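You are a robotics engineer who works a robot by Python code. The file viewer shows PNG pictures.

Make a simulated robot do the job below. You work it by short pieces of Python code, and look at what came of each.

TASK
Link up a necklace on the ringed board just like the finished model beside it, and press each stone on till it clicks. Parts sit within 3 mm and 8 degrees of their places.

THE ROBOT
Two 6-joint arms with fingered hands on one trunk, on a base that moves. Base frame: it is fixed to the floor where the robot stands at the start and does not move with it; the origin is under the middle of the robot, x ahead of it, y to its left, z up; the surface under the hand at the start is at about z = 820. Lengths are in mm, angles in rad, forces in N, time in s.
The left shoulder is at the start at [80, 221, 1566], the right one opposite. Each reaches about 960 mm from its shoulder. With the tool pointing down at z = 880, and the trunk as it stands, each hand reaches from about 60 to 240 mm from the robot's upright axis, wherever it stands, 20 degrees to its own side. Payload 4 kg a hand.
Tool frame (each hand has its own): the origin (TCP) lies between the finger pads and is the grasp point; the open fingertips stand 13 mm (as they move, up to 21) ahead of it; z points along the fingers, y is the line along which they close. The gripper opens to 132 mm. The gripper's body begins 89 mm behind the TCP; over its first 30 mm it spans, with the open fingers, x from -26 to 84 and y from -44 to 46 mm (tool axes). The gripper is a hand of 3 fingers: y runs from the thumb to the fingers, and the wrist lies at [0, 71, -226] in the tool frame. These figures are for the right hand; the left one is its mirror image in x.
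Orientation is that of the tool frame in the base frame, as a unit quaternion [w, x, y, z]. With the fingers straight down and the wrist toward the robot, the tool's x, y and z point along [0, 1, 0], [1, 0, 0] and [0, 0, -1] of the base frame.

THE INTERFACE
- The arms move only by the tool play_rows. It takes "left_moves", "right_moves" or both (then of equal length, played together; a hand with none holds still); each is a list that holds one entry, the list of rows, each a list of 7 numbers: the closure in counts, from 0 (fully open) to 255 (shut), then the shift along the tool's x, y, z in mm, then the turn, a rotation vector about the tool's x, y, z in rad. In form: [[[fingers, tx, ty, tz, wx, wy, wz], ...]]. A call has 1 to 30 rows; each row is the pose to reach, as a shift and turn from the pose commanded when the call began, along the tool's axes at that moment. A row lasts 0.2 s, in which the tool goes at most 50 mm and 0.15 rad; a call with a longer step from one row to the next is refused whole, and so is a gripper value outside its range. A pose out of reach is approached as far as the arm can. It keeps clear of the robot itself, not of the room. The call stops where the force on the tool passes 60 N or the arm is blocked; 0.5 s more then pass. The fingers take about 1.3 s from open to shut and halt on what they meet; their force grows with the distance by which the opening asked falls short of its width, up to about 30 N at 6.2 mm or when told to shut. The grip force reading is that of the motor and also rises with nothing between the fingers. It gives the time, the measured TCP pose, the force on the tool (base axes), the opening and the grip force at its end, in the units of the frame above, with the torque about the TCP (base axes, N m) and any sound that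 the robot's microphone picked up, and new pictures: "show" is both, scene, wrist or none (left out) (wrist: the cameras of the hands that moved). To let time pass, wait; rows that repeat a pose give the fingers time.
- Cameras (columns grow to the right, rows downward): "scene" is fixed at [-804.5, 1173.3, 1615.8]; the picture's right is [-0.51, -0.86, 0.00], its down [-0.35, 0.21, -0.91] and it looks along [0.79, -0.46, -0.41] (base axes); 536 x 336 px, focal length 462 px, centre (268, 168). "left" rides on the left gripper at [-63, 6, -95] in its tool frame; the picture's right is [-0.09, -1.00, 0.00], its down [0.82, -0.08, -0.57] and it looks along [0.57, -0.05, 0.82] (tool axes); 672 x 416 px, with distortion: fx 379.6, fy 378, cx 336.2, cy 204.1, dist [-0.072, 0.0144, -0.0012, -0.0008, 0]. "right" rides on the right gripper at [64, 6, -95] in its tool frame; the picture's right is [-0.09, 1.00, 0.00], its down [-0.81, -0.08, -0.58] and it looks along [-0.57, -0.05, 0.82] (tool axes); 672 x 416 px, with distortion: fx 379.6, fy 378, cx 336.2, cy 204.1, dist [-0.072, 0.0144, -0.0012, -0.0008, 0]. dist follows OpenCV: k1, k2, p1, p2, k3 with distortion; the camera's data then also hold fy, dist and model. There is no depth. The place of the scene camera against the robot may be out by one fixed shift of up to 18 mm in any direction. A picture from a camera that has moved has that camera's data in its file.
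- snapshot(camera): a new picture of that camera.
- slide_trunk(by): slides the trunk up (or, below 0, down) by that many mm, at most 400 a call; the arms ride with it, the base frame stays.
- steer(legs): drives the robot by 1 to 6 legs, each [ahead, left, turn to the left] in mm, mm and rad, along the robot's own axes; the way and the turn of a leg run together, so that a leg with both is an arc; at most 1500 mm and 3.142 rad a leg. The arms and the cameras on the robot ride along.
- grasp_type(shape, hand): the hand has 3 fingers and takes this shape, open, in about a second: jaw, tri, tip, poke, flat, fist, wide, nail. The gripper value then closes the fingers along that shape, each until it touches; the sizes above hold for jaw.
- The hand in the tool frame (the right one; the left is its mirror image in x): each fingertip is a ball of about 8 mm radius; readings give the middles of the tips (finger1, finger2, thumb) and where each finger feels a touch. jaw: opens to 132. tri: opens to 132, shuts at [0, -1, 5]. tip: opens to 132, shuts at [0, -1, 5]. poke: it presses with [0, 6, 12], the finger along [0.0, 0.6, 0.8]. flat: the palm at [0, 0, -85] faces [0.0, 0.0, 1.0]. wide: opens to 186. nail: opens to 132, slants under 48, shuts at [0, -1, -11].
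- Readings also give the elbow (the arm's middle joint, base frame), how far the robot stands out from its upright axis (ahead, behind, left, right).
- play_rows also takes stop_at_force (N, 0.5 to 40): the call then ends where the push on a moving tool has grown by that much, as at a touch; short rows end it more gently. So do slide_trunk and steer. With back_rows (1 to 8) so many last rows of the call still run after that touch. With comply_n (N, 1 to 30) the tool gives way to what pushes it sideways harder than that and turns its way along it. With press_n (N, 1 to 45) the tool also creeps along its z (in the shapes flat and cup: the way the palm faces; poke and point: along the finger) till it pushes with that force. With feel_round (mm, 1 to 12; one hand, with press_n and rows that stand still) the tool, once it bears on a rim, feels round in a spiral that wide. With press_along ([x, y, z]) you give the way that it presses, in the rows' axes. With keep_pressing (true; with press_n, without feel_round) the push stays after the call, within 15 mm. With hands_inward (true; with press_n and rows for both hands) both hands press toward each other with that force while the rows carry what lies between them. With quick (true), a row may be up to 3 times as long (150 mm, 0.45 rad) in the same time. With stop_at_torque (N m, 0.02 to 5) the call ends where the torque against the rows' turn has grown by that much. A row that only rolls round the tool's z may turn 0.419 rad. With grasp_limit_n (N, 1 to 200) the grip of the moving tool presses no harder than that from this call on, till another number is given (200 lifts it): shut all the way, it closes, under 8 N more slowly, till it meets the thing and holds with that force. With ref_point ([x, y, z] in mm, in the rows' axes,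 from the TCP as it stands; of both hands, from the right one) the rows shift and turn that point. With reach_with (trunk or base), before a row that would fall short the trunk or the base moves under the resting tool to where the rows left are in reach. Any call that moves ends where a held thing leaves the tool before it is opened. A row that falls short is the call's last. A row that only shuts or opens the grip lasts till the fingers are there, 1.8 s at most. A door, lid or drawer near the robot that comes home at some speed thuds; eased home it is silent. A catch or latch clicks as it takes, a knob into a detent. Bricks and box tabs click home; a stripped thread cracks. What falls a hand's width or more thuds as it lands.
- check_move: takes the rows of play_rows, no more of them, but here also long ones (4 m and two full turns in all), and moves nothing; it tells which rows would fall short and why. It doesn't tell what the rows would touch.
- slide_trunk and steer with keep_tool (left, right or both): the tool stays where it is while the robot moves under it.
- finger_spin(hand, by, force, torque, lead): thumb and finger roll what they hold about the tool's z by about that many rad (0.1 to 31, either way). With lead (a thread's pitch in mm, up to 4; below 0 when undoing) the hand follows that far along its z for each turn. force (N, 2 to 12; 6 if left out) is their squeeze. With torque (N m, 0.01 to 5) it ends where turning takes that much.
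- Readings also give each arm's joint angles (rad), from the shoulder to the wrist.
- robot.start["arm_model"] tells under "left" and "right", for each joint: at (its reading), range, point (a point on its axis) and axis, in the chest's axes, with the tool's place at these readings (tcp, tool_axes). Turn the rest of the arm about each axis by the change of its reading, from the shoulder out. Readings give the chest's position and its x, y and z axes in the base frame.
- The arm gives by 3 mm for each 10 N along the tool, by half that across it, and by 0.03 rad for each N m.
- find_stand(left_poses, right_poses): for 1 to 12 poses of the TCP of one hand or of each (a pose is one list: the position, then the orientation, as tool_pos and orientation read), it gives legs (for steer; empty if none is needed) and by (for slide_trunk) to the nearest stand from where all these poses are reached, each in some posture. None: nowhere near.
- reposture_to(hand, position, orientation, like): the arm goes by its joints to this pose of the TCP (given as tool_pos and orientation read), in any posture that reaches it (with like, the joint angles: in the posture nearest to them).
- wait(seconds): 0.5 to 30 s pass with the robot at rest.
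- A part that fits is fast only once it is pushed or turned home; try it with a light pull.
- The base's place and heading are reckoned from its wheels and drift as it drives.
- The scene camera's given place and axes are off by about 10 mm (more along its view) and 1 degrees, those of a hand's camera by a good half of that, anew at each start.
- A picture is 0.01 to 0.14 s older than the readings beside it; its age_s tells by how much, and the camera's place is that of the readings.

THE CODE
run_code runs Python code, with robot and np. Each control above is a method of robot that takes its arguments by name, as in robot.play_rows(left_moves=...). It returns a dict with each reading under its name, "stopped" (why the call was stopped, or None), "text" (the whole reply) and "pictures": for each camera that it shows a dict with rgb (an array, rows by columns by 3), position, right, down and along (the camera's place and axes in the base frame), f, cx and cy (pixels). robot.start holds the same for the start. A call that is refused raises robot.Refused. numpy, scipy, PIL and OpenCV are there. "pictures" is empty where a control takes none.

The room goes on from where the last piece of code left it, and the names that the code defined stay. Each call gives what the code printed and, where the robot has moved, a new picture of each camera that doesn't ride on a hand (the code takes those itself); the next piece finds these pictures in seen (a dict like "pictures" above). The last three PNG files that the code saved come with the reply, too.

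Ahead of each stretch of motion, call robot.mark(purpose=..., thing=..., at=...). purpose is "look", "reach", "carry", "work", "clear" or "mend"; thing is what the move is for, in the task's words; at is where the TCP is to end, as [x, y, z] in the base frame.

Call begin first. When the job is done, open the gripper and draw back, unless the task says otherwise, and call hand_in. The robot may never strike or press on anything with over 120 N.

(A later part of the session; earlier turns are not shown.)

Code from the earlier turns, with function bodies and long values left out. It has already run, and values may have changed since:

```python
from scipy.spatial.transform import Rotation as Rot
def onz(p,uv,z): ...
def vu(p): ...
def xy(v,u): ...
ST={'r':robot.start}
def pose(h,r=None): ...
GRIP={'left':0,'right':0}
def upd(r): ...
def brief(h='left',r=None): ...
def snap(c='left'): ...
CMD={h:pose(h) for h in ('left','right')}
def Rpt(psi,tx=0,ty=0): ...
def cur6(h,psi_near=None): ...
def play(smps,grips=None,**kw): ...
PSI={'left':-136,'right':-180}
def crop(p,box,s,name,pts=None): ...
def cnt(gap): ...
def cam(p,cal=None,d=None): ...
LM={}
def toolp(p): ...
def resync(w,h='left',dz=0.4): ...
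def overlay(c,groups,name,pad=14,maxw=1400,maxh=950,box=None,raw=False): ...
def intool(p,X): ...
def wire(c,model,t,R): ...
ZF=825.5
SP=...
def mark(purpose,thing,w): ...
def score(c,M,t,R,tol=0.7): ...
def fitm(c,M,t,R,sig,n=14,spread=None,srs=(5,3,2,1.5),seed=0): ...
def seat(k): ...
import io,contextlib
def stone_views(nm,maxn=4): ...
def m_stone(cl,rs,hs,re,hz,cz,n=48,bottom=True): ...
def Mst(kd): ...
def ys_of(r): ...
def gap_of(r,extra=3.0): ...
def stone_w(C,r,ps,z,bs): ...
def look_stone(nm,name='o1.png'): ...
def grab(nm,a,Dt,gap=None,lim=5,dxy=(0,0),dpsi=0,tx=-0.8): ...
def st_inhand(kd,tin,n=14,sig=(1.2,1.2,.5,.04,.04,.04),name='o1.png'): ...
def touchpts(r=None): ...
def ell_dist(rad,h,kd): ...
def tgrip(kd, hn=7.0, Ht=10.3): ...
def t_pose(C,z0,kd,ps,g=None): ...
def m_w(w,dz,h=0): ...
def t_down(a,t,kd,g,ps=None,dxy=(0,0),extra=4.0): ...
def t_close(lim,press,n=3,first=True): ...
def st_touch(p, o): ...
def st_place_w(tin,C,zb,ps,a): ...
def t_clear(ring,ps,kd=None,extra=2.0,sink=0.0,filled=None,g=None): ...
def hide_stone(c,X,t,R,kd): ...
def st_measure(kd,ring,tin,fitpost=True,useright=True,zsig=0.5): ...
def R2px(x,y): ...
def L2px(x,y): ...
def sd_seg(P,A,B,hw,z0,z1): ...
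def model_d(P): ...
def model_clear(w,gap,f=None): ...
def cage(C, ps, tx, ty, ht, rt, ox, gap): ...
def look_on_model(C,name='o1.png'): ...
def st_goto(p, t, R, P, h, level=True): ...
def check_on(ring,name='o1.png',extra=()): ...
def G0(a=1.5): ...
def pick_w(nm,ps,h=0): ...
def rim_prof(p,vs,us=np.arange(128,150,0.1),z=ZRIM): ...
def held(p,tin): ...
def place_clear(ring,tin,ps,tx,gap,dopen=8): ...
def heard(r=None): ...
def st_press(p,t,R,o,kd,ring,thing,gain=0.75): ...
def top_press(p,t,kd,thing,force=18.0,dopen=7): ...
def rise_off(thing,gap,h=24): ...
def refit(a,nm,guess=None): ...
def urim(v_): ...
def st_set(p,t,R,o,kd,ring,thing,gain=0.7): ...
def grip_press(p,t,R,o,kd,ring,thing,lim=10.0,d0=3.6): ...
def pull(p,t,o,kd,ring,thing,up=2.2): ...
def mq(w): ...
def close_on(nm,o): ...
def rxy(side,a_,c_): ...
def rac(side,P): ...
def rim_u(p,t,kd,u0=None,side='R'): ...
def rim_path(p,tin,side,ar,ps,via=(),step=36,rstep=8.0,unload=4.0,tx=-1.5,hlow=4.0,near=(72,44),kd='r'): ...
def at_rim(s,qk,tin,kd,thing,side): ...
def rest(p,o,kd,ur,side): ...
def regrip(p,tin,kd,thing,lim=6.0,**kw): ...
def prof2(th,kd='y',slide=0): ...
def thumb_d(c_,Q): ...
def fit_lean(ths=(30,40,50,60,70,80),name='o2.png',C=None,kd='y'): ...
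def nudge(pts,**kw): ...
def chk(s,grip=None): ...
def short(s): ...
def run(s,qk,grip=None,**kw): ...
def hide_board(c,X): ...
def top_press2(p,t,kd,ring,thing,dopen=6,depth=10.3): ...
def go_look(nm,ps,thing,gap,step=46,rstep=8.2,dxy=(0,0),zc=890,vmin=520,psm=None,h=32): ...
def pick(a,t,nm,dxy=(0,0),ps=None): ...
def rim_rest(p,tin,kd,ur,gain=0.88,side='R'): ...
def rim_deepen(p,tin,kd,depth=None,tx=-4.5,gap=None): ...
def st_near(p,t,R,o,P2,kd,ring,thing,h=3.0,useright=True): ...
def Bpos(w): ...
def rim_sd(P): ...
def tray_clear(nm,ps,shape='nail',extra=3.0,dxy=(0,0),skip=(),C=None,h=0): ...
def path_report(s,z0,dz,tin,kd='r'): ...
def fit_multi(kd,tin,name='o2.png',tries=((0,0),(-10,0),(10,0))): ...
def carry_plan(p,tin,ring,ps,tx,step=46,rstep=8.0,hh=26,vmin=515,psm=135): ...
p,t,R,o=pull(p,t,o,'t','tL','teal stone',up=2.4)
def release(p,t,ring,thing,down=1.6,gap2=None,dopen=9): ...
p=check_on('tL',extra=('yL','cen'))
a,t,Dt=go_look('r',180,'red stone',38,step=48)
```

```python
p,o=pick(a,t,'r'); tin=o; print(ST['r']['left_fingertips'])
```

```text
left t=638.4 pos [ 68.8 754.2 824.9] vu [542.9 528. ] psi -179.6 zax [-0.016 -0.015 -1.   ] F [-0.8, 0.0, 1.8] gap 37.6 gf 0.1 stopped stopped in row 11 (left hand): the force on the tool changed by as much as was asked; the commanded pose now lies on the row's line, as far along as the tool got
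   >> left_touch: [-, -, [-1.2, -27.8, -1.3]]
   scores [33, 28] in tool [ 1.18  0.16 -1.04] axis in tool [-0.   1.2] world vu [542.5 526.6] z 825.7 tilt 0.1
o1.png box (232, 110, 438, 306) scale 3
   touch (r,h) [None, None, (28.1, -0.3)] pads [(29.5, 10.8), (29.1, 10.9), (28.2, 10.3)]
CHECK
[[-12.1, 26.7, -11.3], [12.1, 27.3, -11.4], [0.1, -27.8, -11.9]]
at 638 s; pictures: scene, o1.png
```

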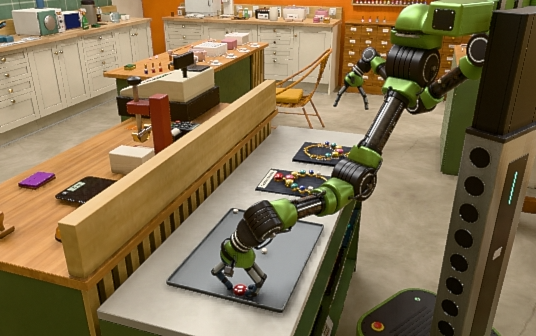

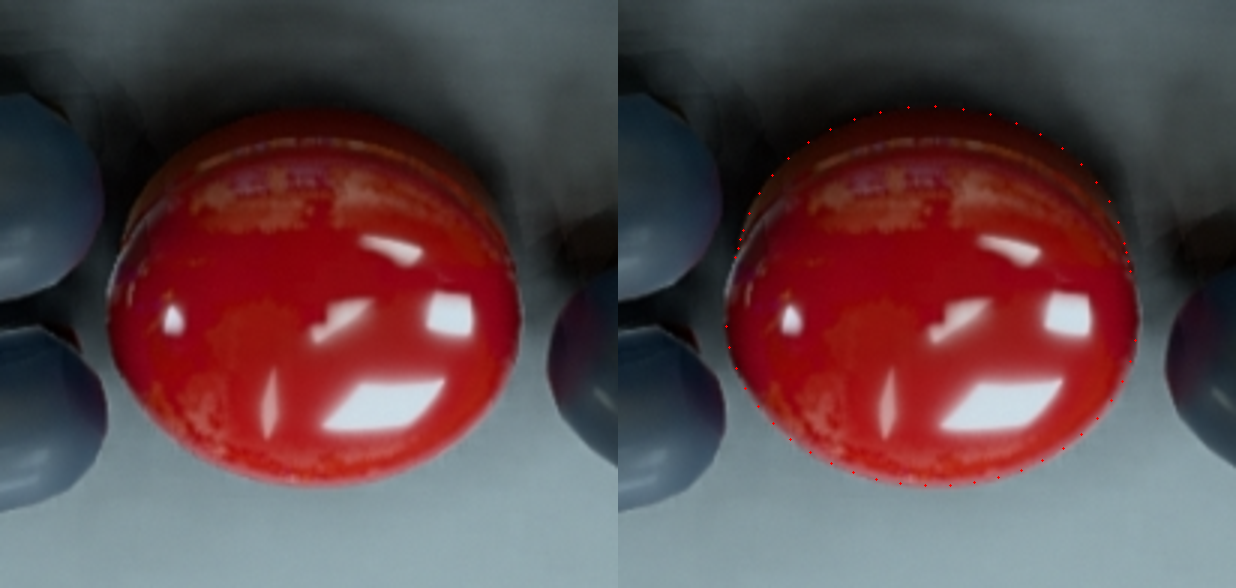

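```python
def pinch(o,kd):
    sh=np.array([o[0][0],o[0][1]-0.3,0]); sh*=np.abs(sh)>0.6; sh*=0.85; keep=CMD['left']; al=[float(x) for x in keep[1].T@[0,0,-1.]]; g=GRIP['left']
    r=upd(robot.play_rows(left_moves=[[[float(x),float(sh[0]),float(sh[1]),0,0,0,0] for x in [g,255,255,255]]],grasp_limit_n=3,press_n=3,press_along=al)); GRIP['left']=255.; brief()
    CMD['left']=(np.r_[(keep[0]+keep[1]@sh)[:2],pose('left')[0][2]-0.4],keep[1])
    t_close(4.5,10,n=4,first=False); return fit_multi(kd,(np.r_[(o[0]-sh)[:2],-3.0],o[1]),tries=((0,0),))
p,o=pinch(o,'r'); tin=o
SP.pop('r'); s,qk=rim_path(p,tin,'N',455,180,step=36,kd='r',near=(72,46))
```

```text
left t=639.8 pos [ 69.6 753.6 823.9] vu [543.2 527. ] psi -179.6 zax [-0.016 -0.015 -1.   ] F [0.0, 0.8, 1.9] gap 30.5 gf 2.8 stopped None
   >> left_touch: [[-8.4, 15.4, -9.2], [8.5, 16.9, -9.4], [-0.1, -18.9, -7.6]]
left t=640.8 pos [ 69.7 753.6 822.7] vu [543.2 526.9] psi -179.7 zax [-0.016 -0.01  -1.   ] F [1.6, 0.6, 9.2] gap 30.6 gf 4.3 stopped None
   >> left_touch: [[-8.2, 15.7, -8.7], [8.9, 16.8, -10.5], [1.8, -19.9, -5.4]]
[[-12.3, 21.3, -10.6], [11.2, 21.3, -10.9], [0.5, -22.5, -12.8]] [0.81, 0.2, 6.1]
   scores [22, 23] in tool [ 1.45 -0.09 -2.64] axis in tool [8.9 1. ] world vu [543.2 525.2] z 825.5 tilt 9.0
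o2.png box (232, 120, 439, 308) scale 3
   touch (r,h) [(18.9, 4.8), (17.8, 9.2), (19.9, 2.4)] pads [(25.9, 6.1), (22.8, 10.0), (22.7, 9.5)]
   rows 7 margin 0.07 max step 31 mm 0.000 rad
    [(547, 525, 2.8, 180), (547, 525, 4.0, 180), (526, 514, 4.0, 180), (498, 499, 4.0, 180), (472, 485, 10.2, 180), (445, 471, 12.9, 180), (422, 459, 12.8, 180), (417, 456, 12.8, 180)] least clearance (118.9, 'w2') rim 5.9
at 641 s; pictures: scene, o2.png
```

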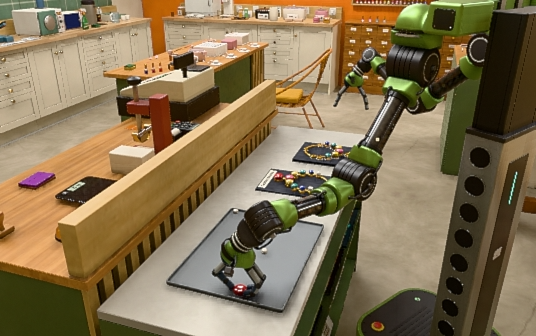

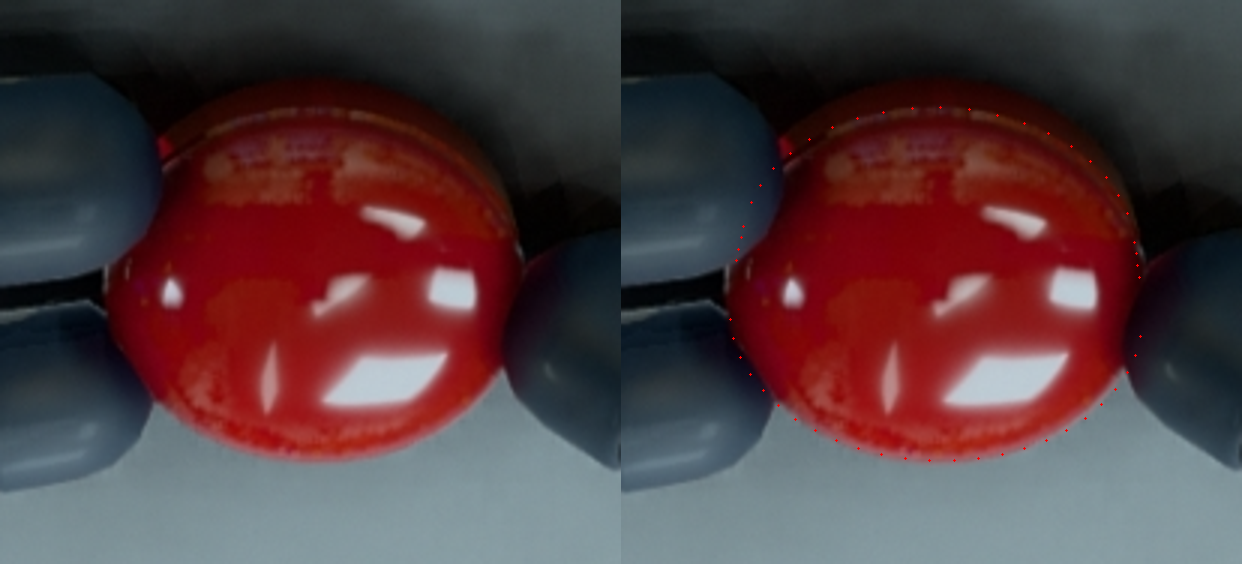

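```python
tin=(np.array([0.2,0.1,-2.7]),toolp(p)[1].T); s,qk=rim_path(p,tin,'N',455,180,step=36,kd='r',near=(72,46))
p,o,ur=at_rim(s,qk,(tin[0]+[0,0,0.6],tin[1]),'r','red stone','N')
```

```text
rows 7 margin 0.07 max step 31 mm 0.000 rad
    [(547, 525, 2.8, 180), (547, 525, 4.0, 180), (526, 513, 4.0, 180), (498, 499, 4.0, 180), (472, 485, 10.3, 180), (445, 470, 12.9, 180), (422, 458, 12.8, 180), (418, 455, 12.8, 180)] least clearance (117.8, 'w2') rim 5.9
left t=642.9 pos [ 16.5 615.6 835.2] vu [413.  456.8] psi -179.8 zax [-0.016 -0.015 -1.   ] F [0.8, 1.6, 2.4] gap 26.5 gf 4.1 stopped None
   >> left_touch: [[-6.7, 13.7, -4.0], -, [-0.3, -16.5, -8.8]]
   scores [18, 18, 10, 27] in tool [-1.52 -1.57  1.9 ] axis in tool [ 1.6 15.1] world vu [414.1 458. ] z 833.3 tilt 13.9
o1.png box (237, 95, 442, 292) scale 3
   touch (r,h) [(14.3, 9.5), None, (17.2, 6.5)] pads [(20.4, 18.7), (21.0, 18.6), (23.3, 8.1)]
CHECK
at 643 s; pictures: scene, o1.png
```

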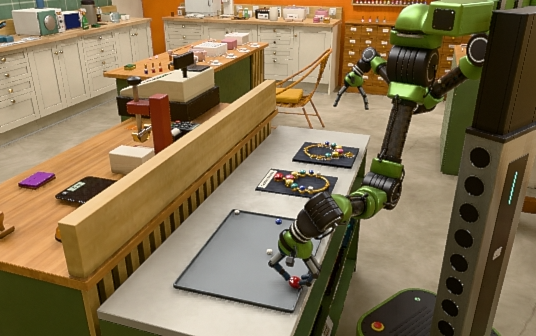

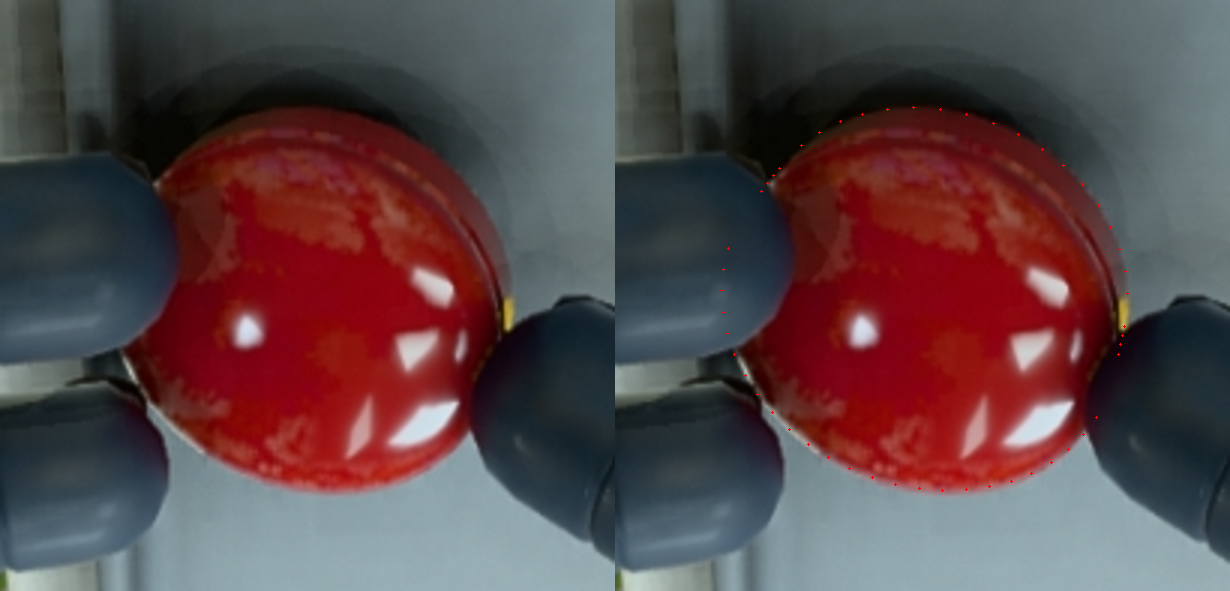

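```python
crop(p,(0,0,672,416),2,'o1.png'); print(ST['r']['left_fingertips'],ST['r']['left_moment'])
sc=snap('scene'); crop(sc,(150,130,390,330),6,'o2.png')
c=cam(p); tp,tR=toolp(p); res=[]
for th in (10,15,20,25,30):
    R0_=Rot.from_rotvec(np.radians([th,0,0])).as_matrix()@tin[1]
    for dz in (0,2,4):
        with contextlib.redirect_stdout(io.StringIO()): t,R=fitm(c,Mst('r'),tp+tR@(o[0]+[0,0,dz]),tR@R0_,sig=(2,2,2,.1,.1,.04),n=12)
        res.append((score(c,Mst('r'),t,R),t,R))
res.sort(key=lambda x:-x[0])
for sc_,t,R in res[:5]: print(round(sc_,1),vu(t).round(1),t[2].round(1),'lean v,u',np.degrees(np.arcsin(vu(R[:,2]))).round(1),'lowest z %.1f'%(t[2]-17.7*np.sqrt(1-R[2,2]**2)))
sc_,t,R=res[0]; overlay(c,[wire(c,Mst('r'),t,R)],'o3.png',pad=45,raw=True,maxh=800,maxw=1500);
```

```text
[[-12.7, 19.5, -12.1], [12.5, 18.7, -11.5], [0.3, -21.9, -11.9]] [-0.02, -0.01, -0.01]
32.8 [414.4 457.5] 832.5 lean v,u [-16.1   0.1] lowest z 827.6
32.8 [414.3 457.2] 832.1 lean v,u [-15.9   0.7] lowest z 827.3
32.8 [414.3 457.1] 831.9 lean v,u [-15.8   1. ] lowest z 827.1
32.8 [414.4 457.4] 832.4 lean v,u [-16.2   0.2] lowest z 827.5
32.6 [414.5 457.5] 832.6 lean v,u [-17.8   0.5] lowest z 827.2
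o3.png box (228, 85, 452, 303) scale 3
at 643 s; pictures: o1.png, o2.png, o3.png
```

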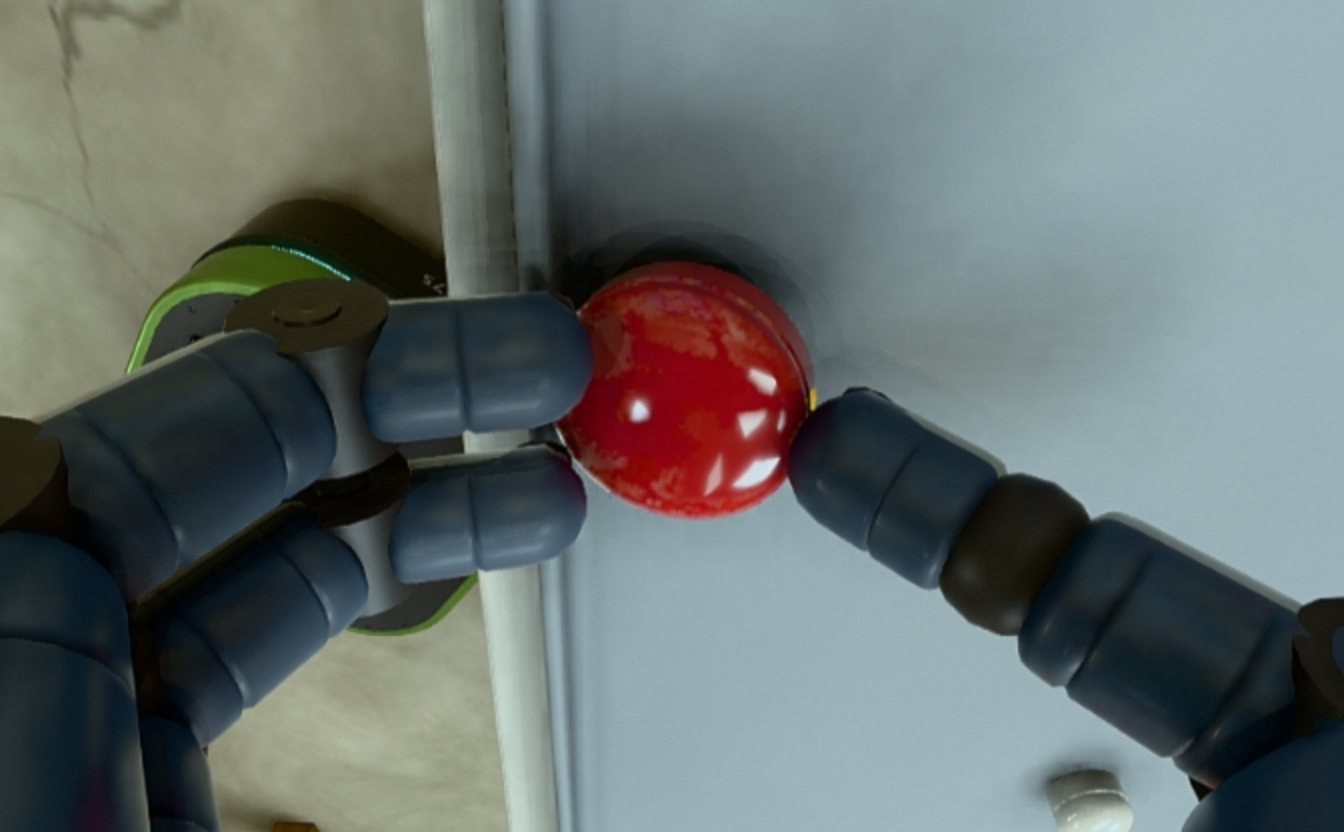

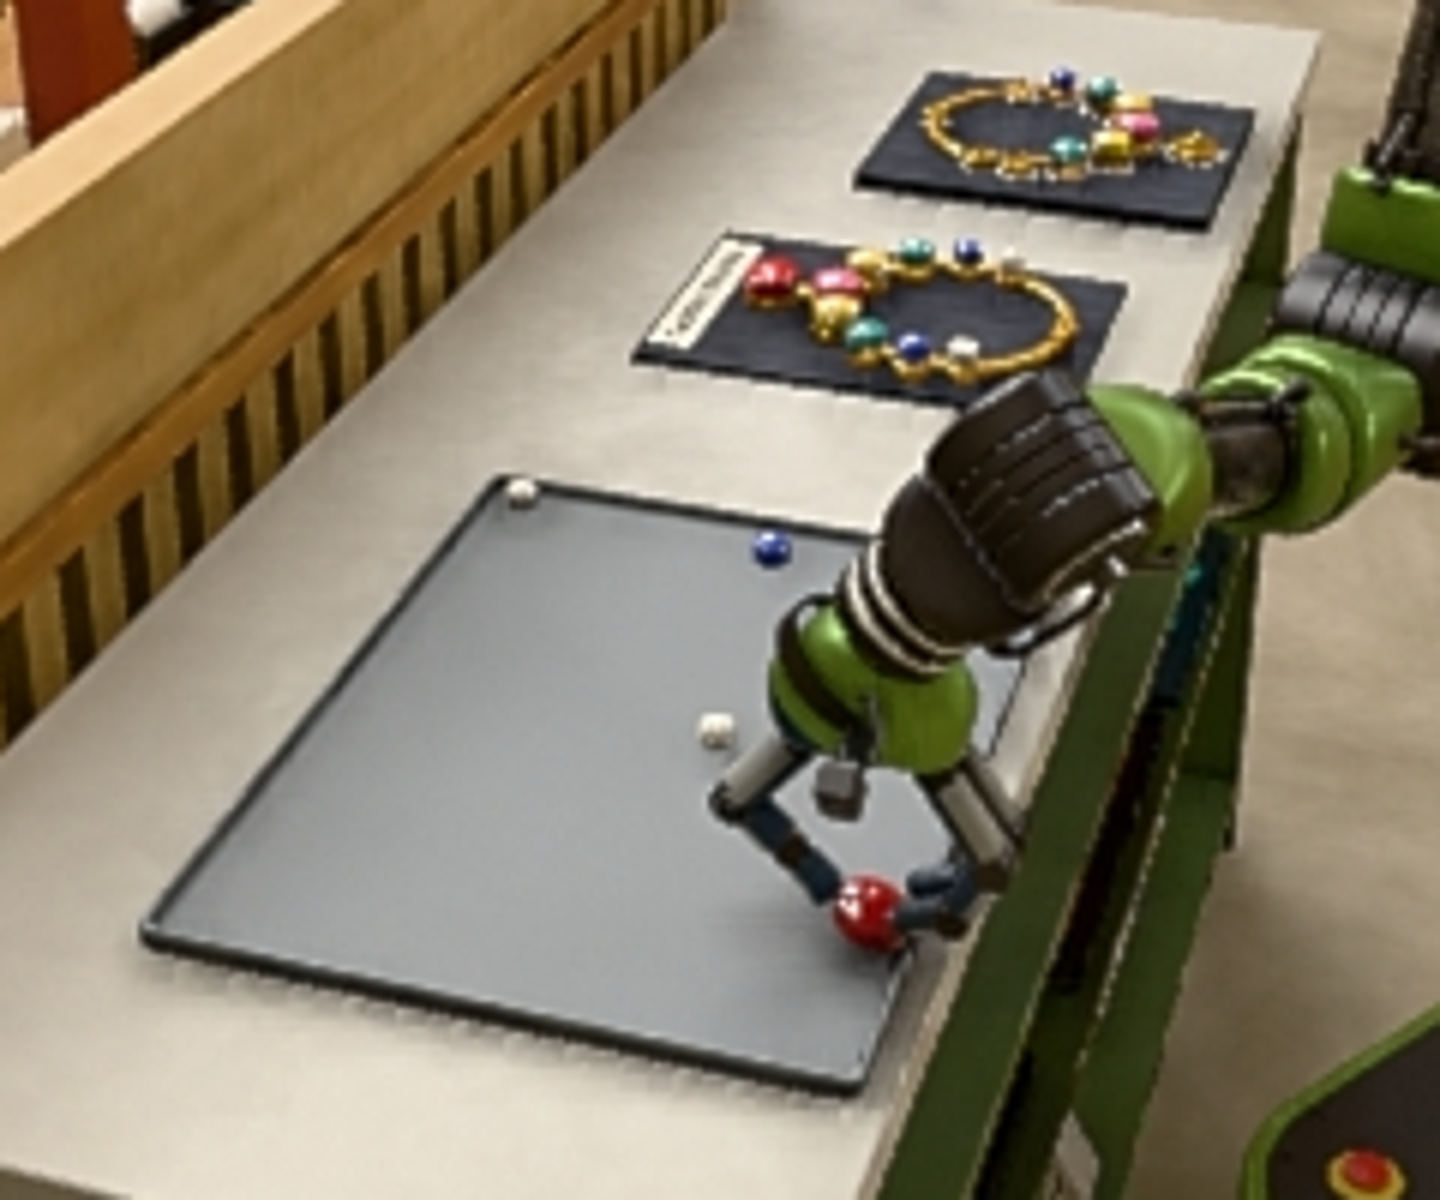

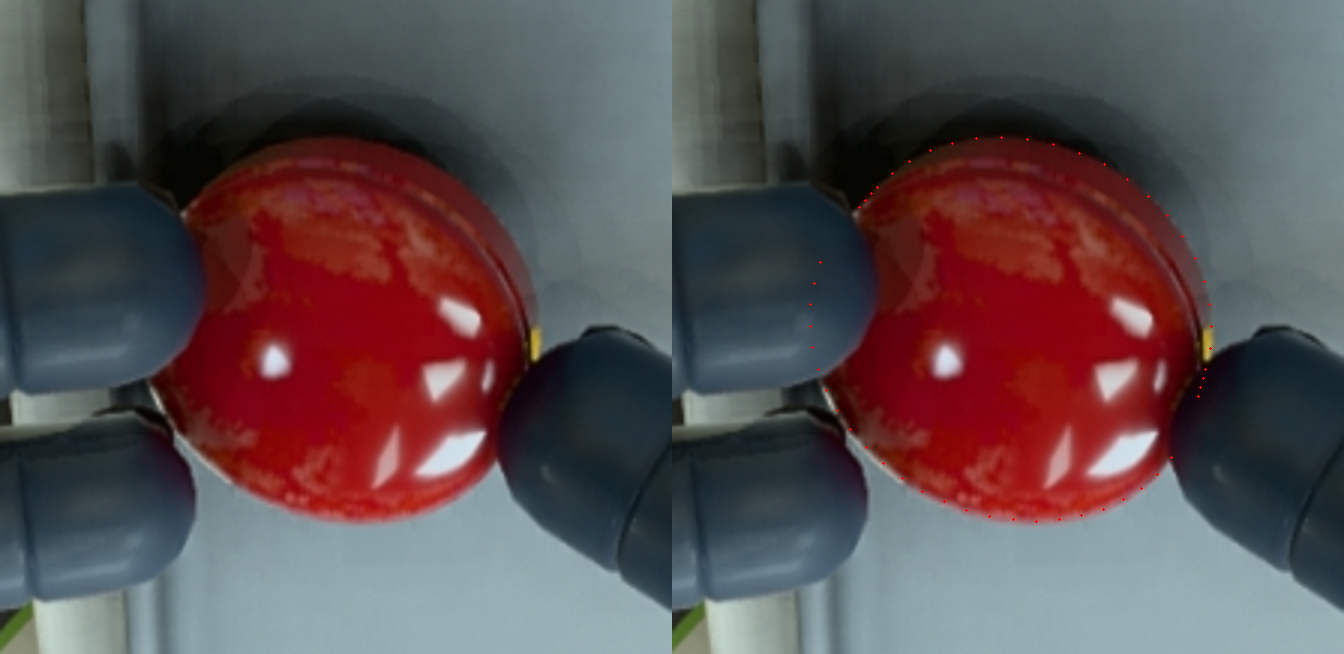

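```python
for uv in ((266,20),(270,130),(283,300),(290,400)): print(vu(onz(c,np.array([uv],float),833.3)[0]).round(1))
o=(intool(p,t),tR.T@R)
mark('mend','red stone',cur6('left',PSI['left'])+np.r_[xy(34,-26),-9,0,0,0])
nudge([(3,0,0),(10,-3,0),(19,-10,-0.3),(28,-19,-0.6),(34,-26,-0.8)],stop_at_force=6.0)
p,o=fit_multi('r',o,tries=((0,0),(-8,0),(-16,0),(8,0))); crop(p,(0,0,672,416),2,'o1.png');
```

```text
[393.1 499.8]
[393.8 473.8]
[397.5 408.7]
[401.  335.9]
left t=644.1 pos [ 24.3 618.1 834.4] vu [420.6 453.6] psi -179.8 zax [-0.016 -0.017 -1.   ] F [-0.5, 0.5, 0.9] gap 13.2 gf 0.0 stopped stopped in row 3 (left hand): the held thing left the tool; the commanded pose is now the measured one
   >> left_touch: [[-6.8, 8.9, -3.3], -, -]
   scores [7, 2, 3, 3, 4] in tool [-0.28 -2.78  2.3 ] axis in tool [-0.1 17.4] world vu [423.  454.1] z 832.6 tilt 16.1
o2.png box (241, 98, 445, 295) scale 3
   touch (r,h) [(11.5, 8.8), None, None] pads [(16.5, 17.2), (17.8, 18.1), (17.0, 10.0)]
at 644 s; pictures: scene, o2.png, o1.png
```

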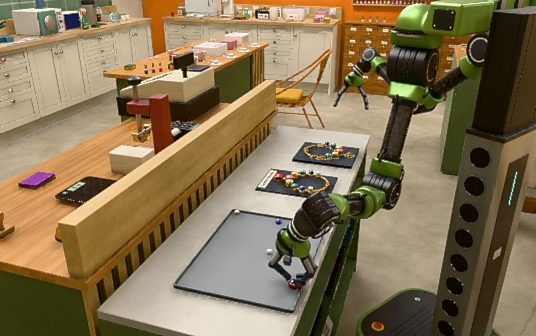

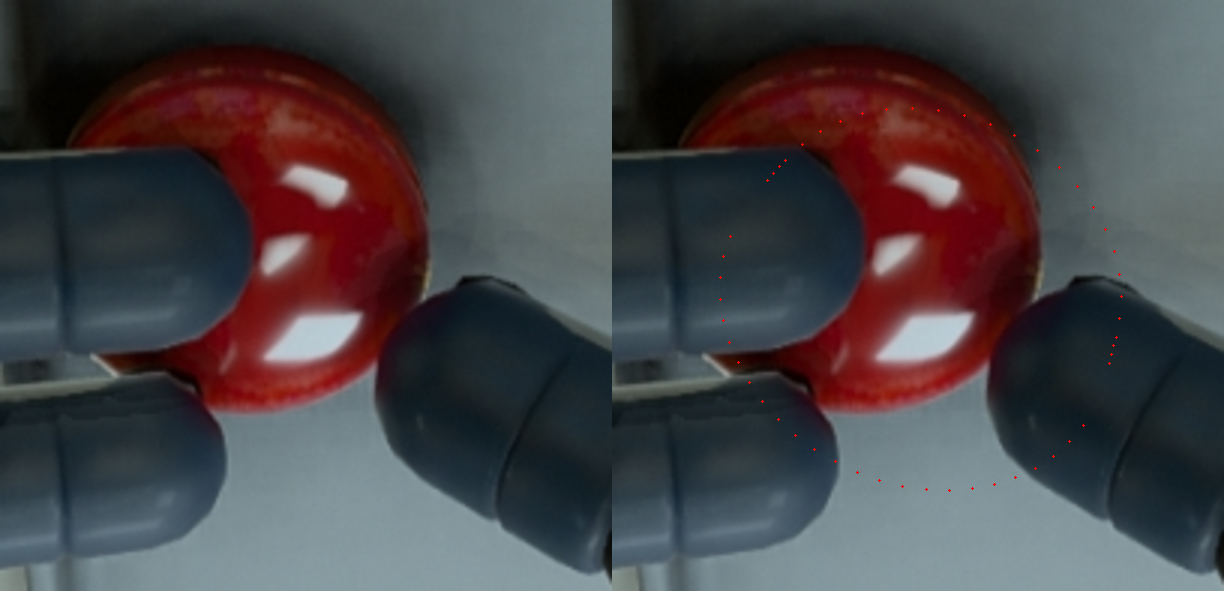

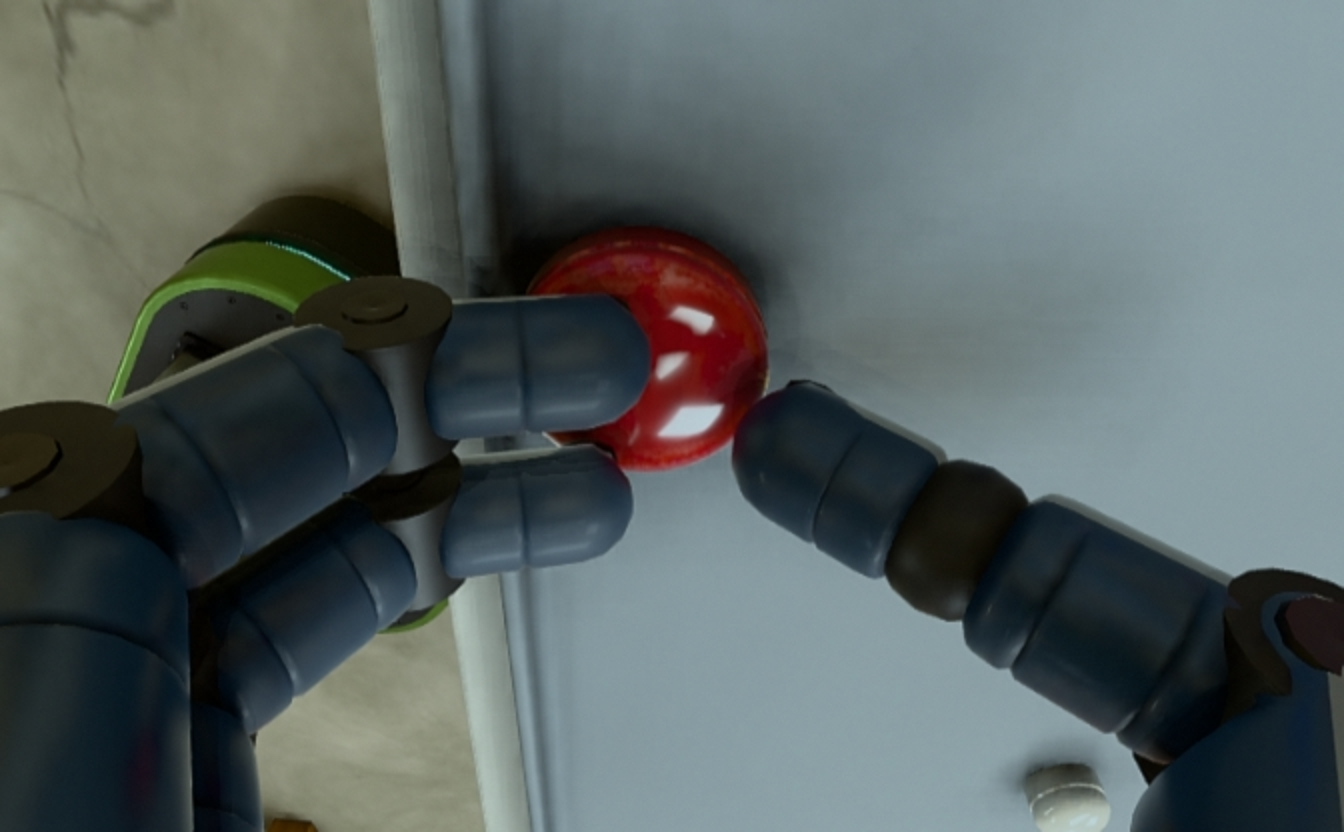

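```python
c=cam(p); g0=onz(c,np.array([[323,178.]]),ZF+8)[0]-[0,0,8]; t,R=fitm(c,Mst('r'),g0,np.eye(3),sig=(3,3,.05,.001,.001,.001),n=20); SP['r']=t[:2].copy()
pt,Rt=pose('left'); CMD['left']=(np.r_[pt[:2]-Bpos(pt),pt[2]],Rpt(180,-1.5)); PSI['left']=180
tp,tR=toolp(p); w0=cur6('left',180); w1=w0.copy(); w1[:2]+=(t[:2]+xy(-1.8,0))-tp[:2]; print(vu(t),vu(w1-w0))
mark('mend','tray',w1+np.r_[xy(20,0),-6,0,0,0])
s=np.array([w0,w0*.7+w1*.3,w0*.2+w1*.8,w1,w1,w1,w1]); s[:,2]+=[2,3.5,3.5,2,-1.5,-5,-6.2]
r=play({'left':s},{'left':[cnt(20),cnt(46),cnt(46),cnt(46),cnt(46),cnt(46),cnt(46)]},stop_at_force=3.0); resync(w1,dz=0); brief(); print(r['left_fingertips'])
p=snap('left'); c=cam(p); tp,tR=toolp(p); crop(p,(0,0,672,416),2,'o1.png')
print('tips',[(vu(x).round(1),x[2].round(1)) for x in (tp+p['tips']@tR.T)])
```

```text
score 15 of 52   pose vu [414.91 456.57] z 825.50 dir -40.59 pitch(up+) -0.0 roll(left up+) 0.0
[414.90797744 456.56538369] [-7.20583819  2.77568896]
left t=646.2 pos [ 17.  615.5 827.2] vu [413.4 456.4] psi -179.6 zax [-0.016 -0.017 -1.   ] F [0.8, 0.0, -0.7] gap 44.7 gf 0.0 stopped None
[[-12.6, 31.1, -11.2], [11.7, 31.0, -10.8], [-0.9, -31.1, -11.8]]
tips [(array([382.5, 469. ]), np.float64(839.5)), (array([382.7, 444.7]), np.float64(839.1)), (array([444.7, 457.7]), np.float64(838.7))]
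at 646 s; pictures: scene, o1.png
```

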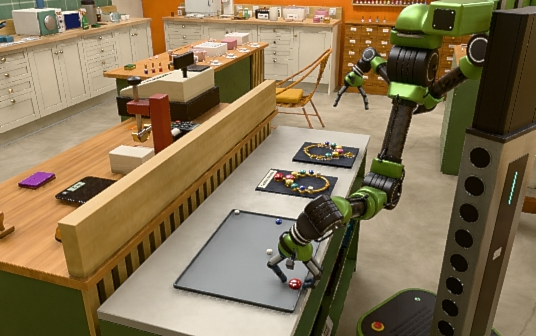

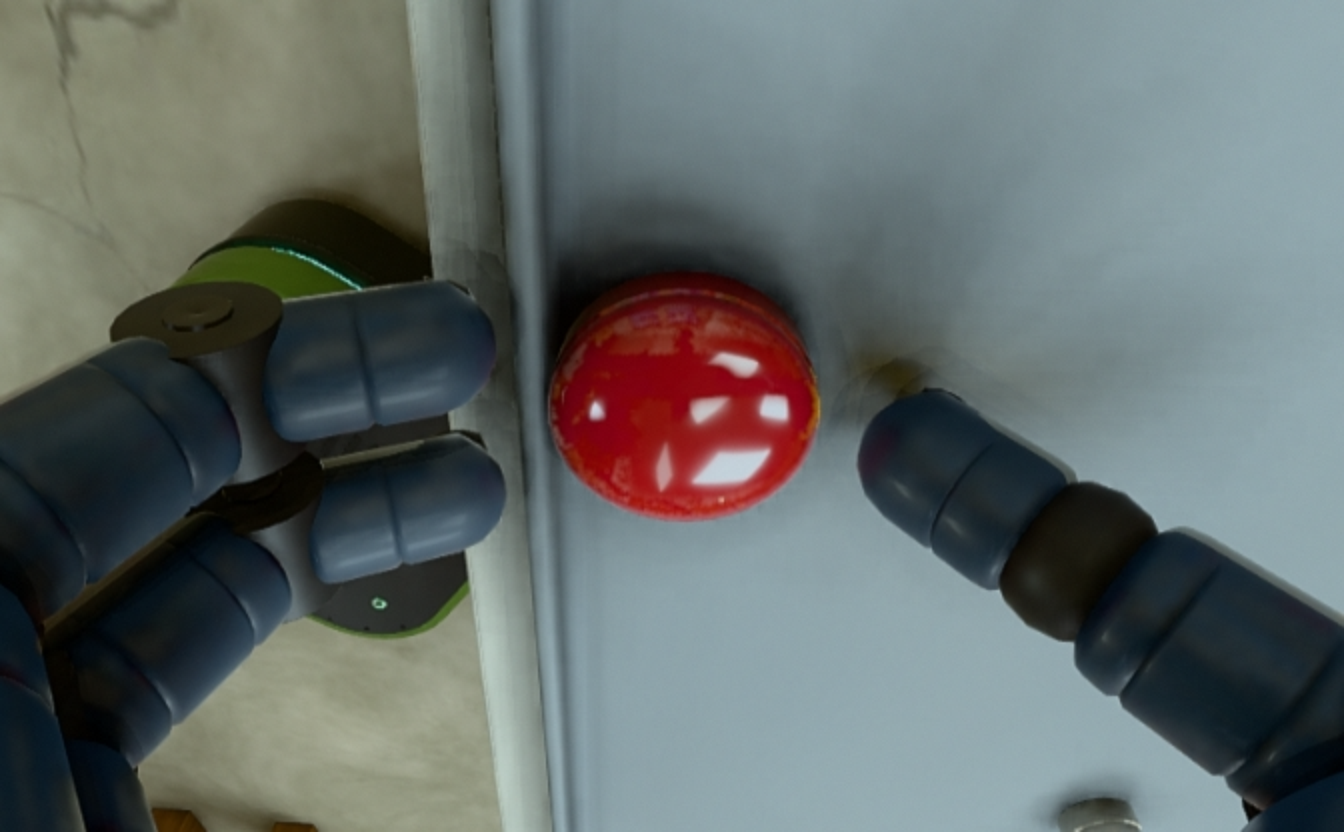

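```python
mark('mend','tray',cur6('left',180)+np.r_[xy(23,0),-1.3,0,0,0])
nudge([(1.5,0,-1.0),(5,0,-1.3),(10,0,-1.3),(15,0,-1.3),(19.5,0,-1.3),(22.5,0,-1.3),(23,0,-1.3)],stop_at_force=8.0)
p=snap('left'); c=cam(p); tp,tR=toolp(p); crop(p,(0,0,672,416),2,'o1.png')
g0=np.r_[SP['r']+xy(19,0),ZF]; t,R=fitm(c,Mst('r'),g0,np.eye(3),sig=(3,3,.05,.001,.001,.001),n=20); SP['r']=t[:2].copy(); print(intool(p,t).round(1))
ur=rim_u(p,t,'r',u0=413.5,side='N')
```

```text
left t=648.1 pos [ 33.8 630.8 826.9] vu [436.1 457. ] psi -179.8 zax [-0.016 -0.017 -1.   ] F [-1.7, -0.8, 1.3] gap 45.8 gf 0.0 stopped None
   >> left_touch: [[-11.4, 25.4, -6.9], [11.6, 26.0, -7.0], -]
   score 27 of 51   pose vu [433.13 456.82] z 825.50 dir -40.59 pitch(up+) 0.0 roll(left up+) -0.0
[-0.5  2.6  1.7]
   rim middle 413.77 n 12 of 14 res 0.32; stone - rim 19.36; base over rim -9.0
o3.png box (236, 20, 436, 396) scale 2
at 648 s; pictures: scene, o1.png, o3.png
```

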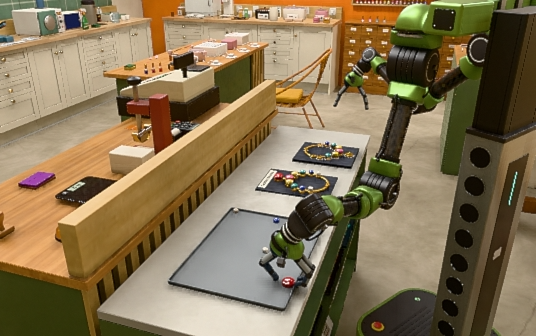

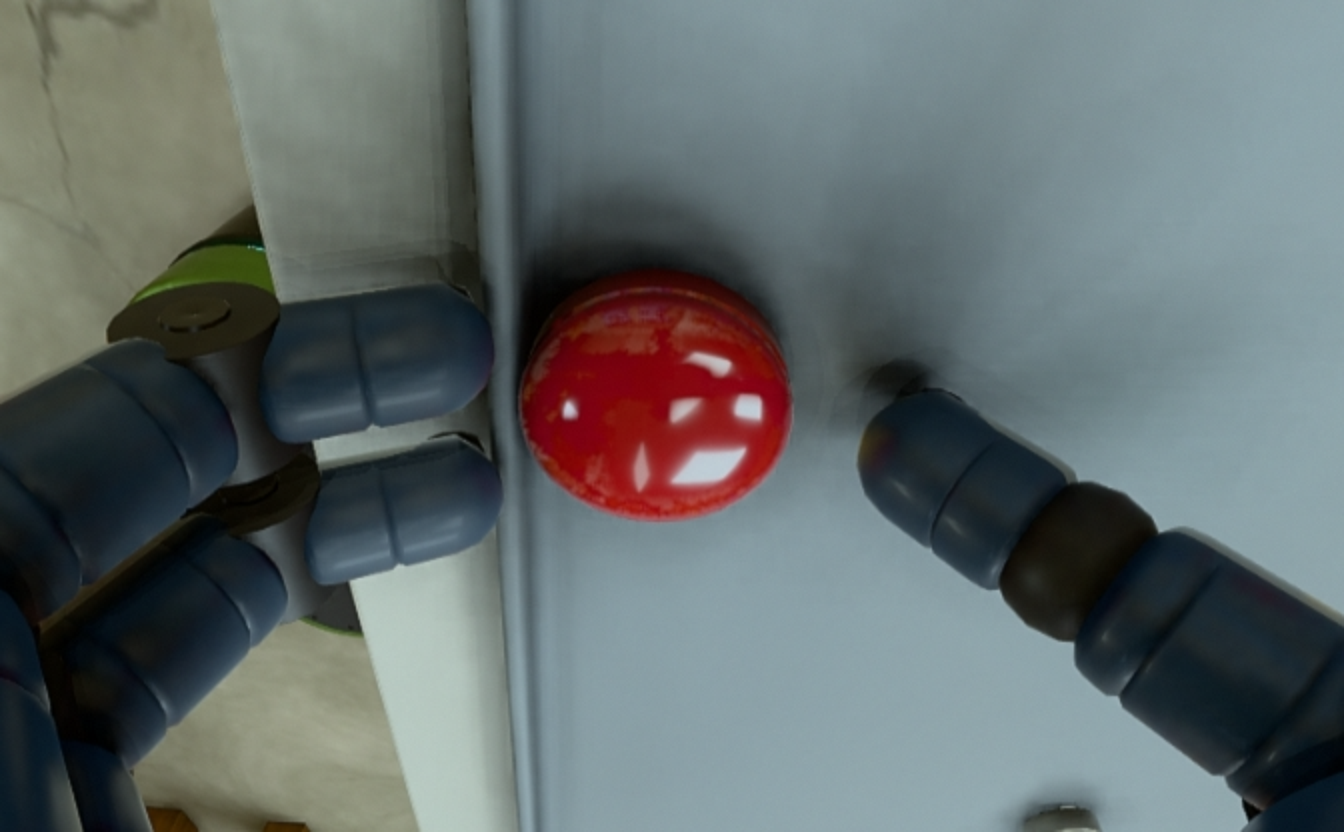

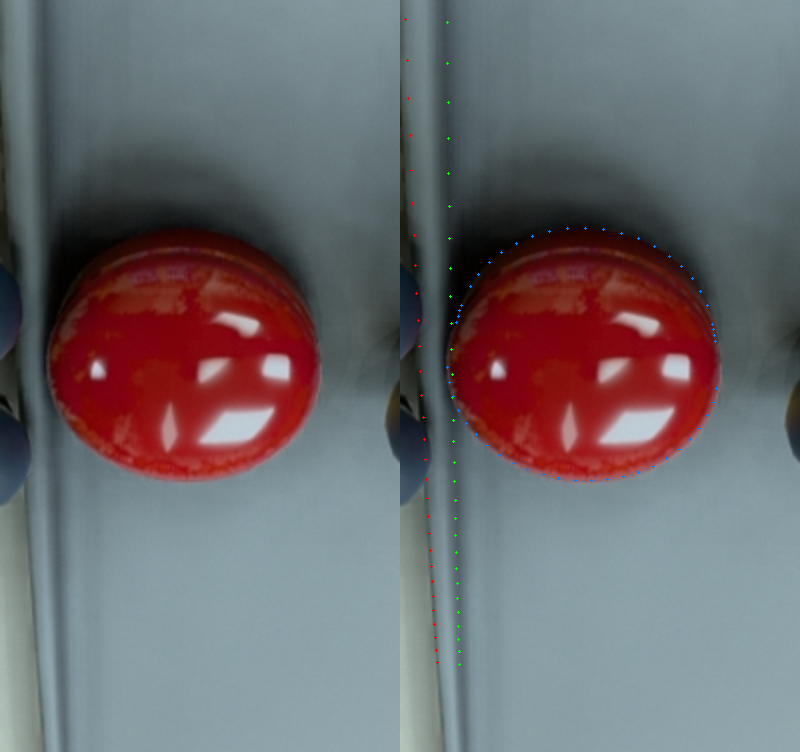

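```python
w0=cur6('left',180); pts=[(-1,0,2.5,-1.5),(-0.5,0,5.3,-1.5),(3,0,5.3,-1.5),(8,0,5.3,-1.5),(14,0,4.8,-1.3),(20,0,2.8,-0.8),(26,0,0.5,-0.2),(30,0,-0.8,0.3),(31,0,-1.3,0.3)]
s=np.array([w0+np.r_[xy(a_,b_+0.4),c_,0,d_+1.5,0] for a_,b_,c_,d_ in pts]); mark('mend','red stone',s[-1])
r=play({'left':s},{'left':[cnt(46),cnt(46),cnt(42),cnt(38.5),cnt(38.5),cnt(38.5),cnt(38.5),cnt(38.5),cnt(38.5)]},stop_at_force=4.0); resync(s[-1],dz=0); brief()
p=snap('left'); c=cam(p); tp,tR=toolp(p); t,R=fitm(c,Mst('r'),np.r_[(tp+tR@[0,6,0])[:2],ZF],np.eye(3),sig=(3,3,.6,.001,.001,.001),n=24); SP['r']=t[:2].copy(); print(intool(p,t).round(1))
overlay(c,[wire(c,Mst('r'),t,R)],'o1.png',box=(0,0,672,416));
```

```text
left t=651.1 pos [ 56.2 650.5 828.9] vu [465.9 457.4] psi -179.5 zax [ 0.005 -0.002 -1.   ] F [-0.7, -0.3, 3.6] gap 38.3 gf 0.0 stopped stopped in row 9 (left hand): the force on the tool changed by as much as was asked; the commanded pose now lies on the row's line, as far along as the tool got
   >> left_touch: [[-6.8, 22.3, -2.4], -, -]
   score 21 of 51   pose vu [460.28 458.89] z 825.65 dir -40.59 pitch(up+) 0.0 roll(left up+) -0.0
[-0.7  5.5  3.1]
o1.png box (0, 0, 672, 416) scale 2
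at 651 s; pictures: scene, o1.png
```

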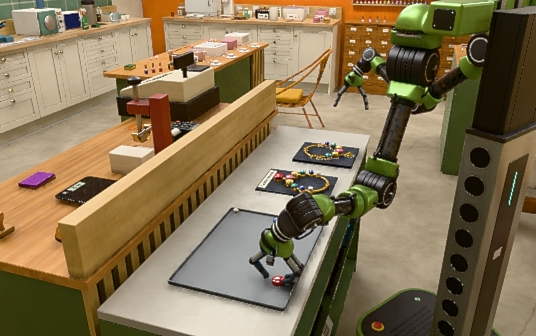

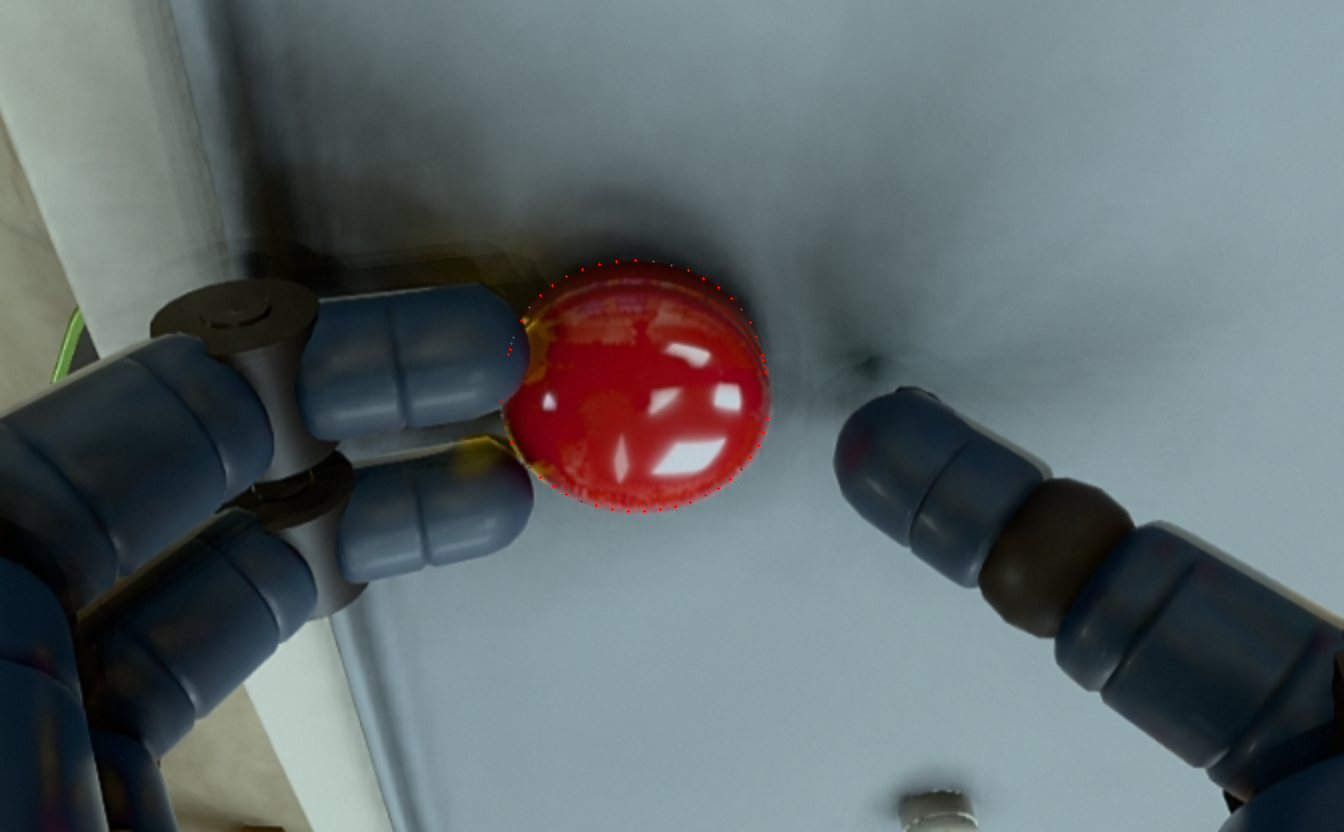

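```python
for uv in ((100,20),(113,90),(188,370),(198,405)): print(vu(onz(c,np.array([uv],float),833.3)[0]).round(1))
mark('reach','red stone',cur6('left',180)+np.r_[xy(-3.5,0),-5,0,0,0])
w0=cur6('left',180); r=nudge([(-0.5,0.3,1.0),(-3,0.6,1.0),(-3.6,0.6,-1),(-3.6,0.6,-2.5),(-3.6,0.6,-3.7),(-3.6,0.6,-4.9),(-3.6,0.6,-6.1),(-3.6,0.6,-7.3)],stop_at_force=5.0)
if r['stopped']: resync(w0+np.r_[xy(-3.6,0.6),0,0,0,0],dz=0)
p=snap('left'); tp,tR=toolp(p); p,o=fit_multi('r',(intool(p,np.r_[SP['r'],ZF]),tR.T),tries=())
```

```text
[413.8 500.5]
[413.1 485.8]
[413.4 370.6]
[413.3 340.3]
left t=653.1 pos [ 52.2 650.7 823.6] vu [463.  460.2] psi -179.5 zax [ 0.006 -0.001 -1.   ] F [0.1, -0.5, 3.0] gap 38.4 gf 0.0 stopped stopped in row 8 (left hand): the force on the tool changed by as much as was asked; the commanded pose now lies on the row's line, as far along as the tool got
   >> left_touch: [[-12.2, 47.3, -10.4], [11.7, 48.2, -9.9], [-5.5, -28.1, -1.0]]
   scores [35] in tool [ 0.21  1.25 -1.73] axis in tool [ 0.4 -0.3] world vu [460.8 458.7] z 824.7 tilt 0.1
o2.png box (228, 107, 436, 305) scale 3
   touch (r,h) [(47.8, 8.3), (48.4, 8.0), (29.9, -0.6)] pads [(28.7, 8.6), (28.7, 8.3), (29.2, 9.8)]
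at 653 s; pictures: scene, o2.png
```

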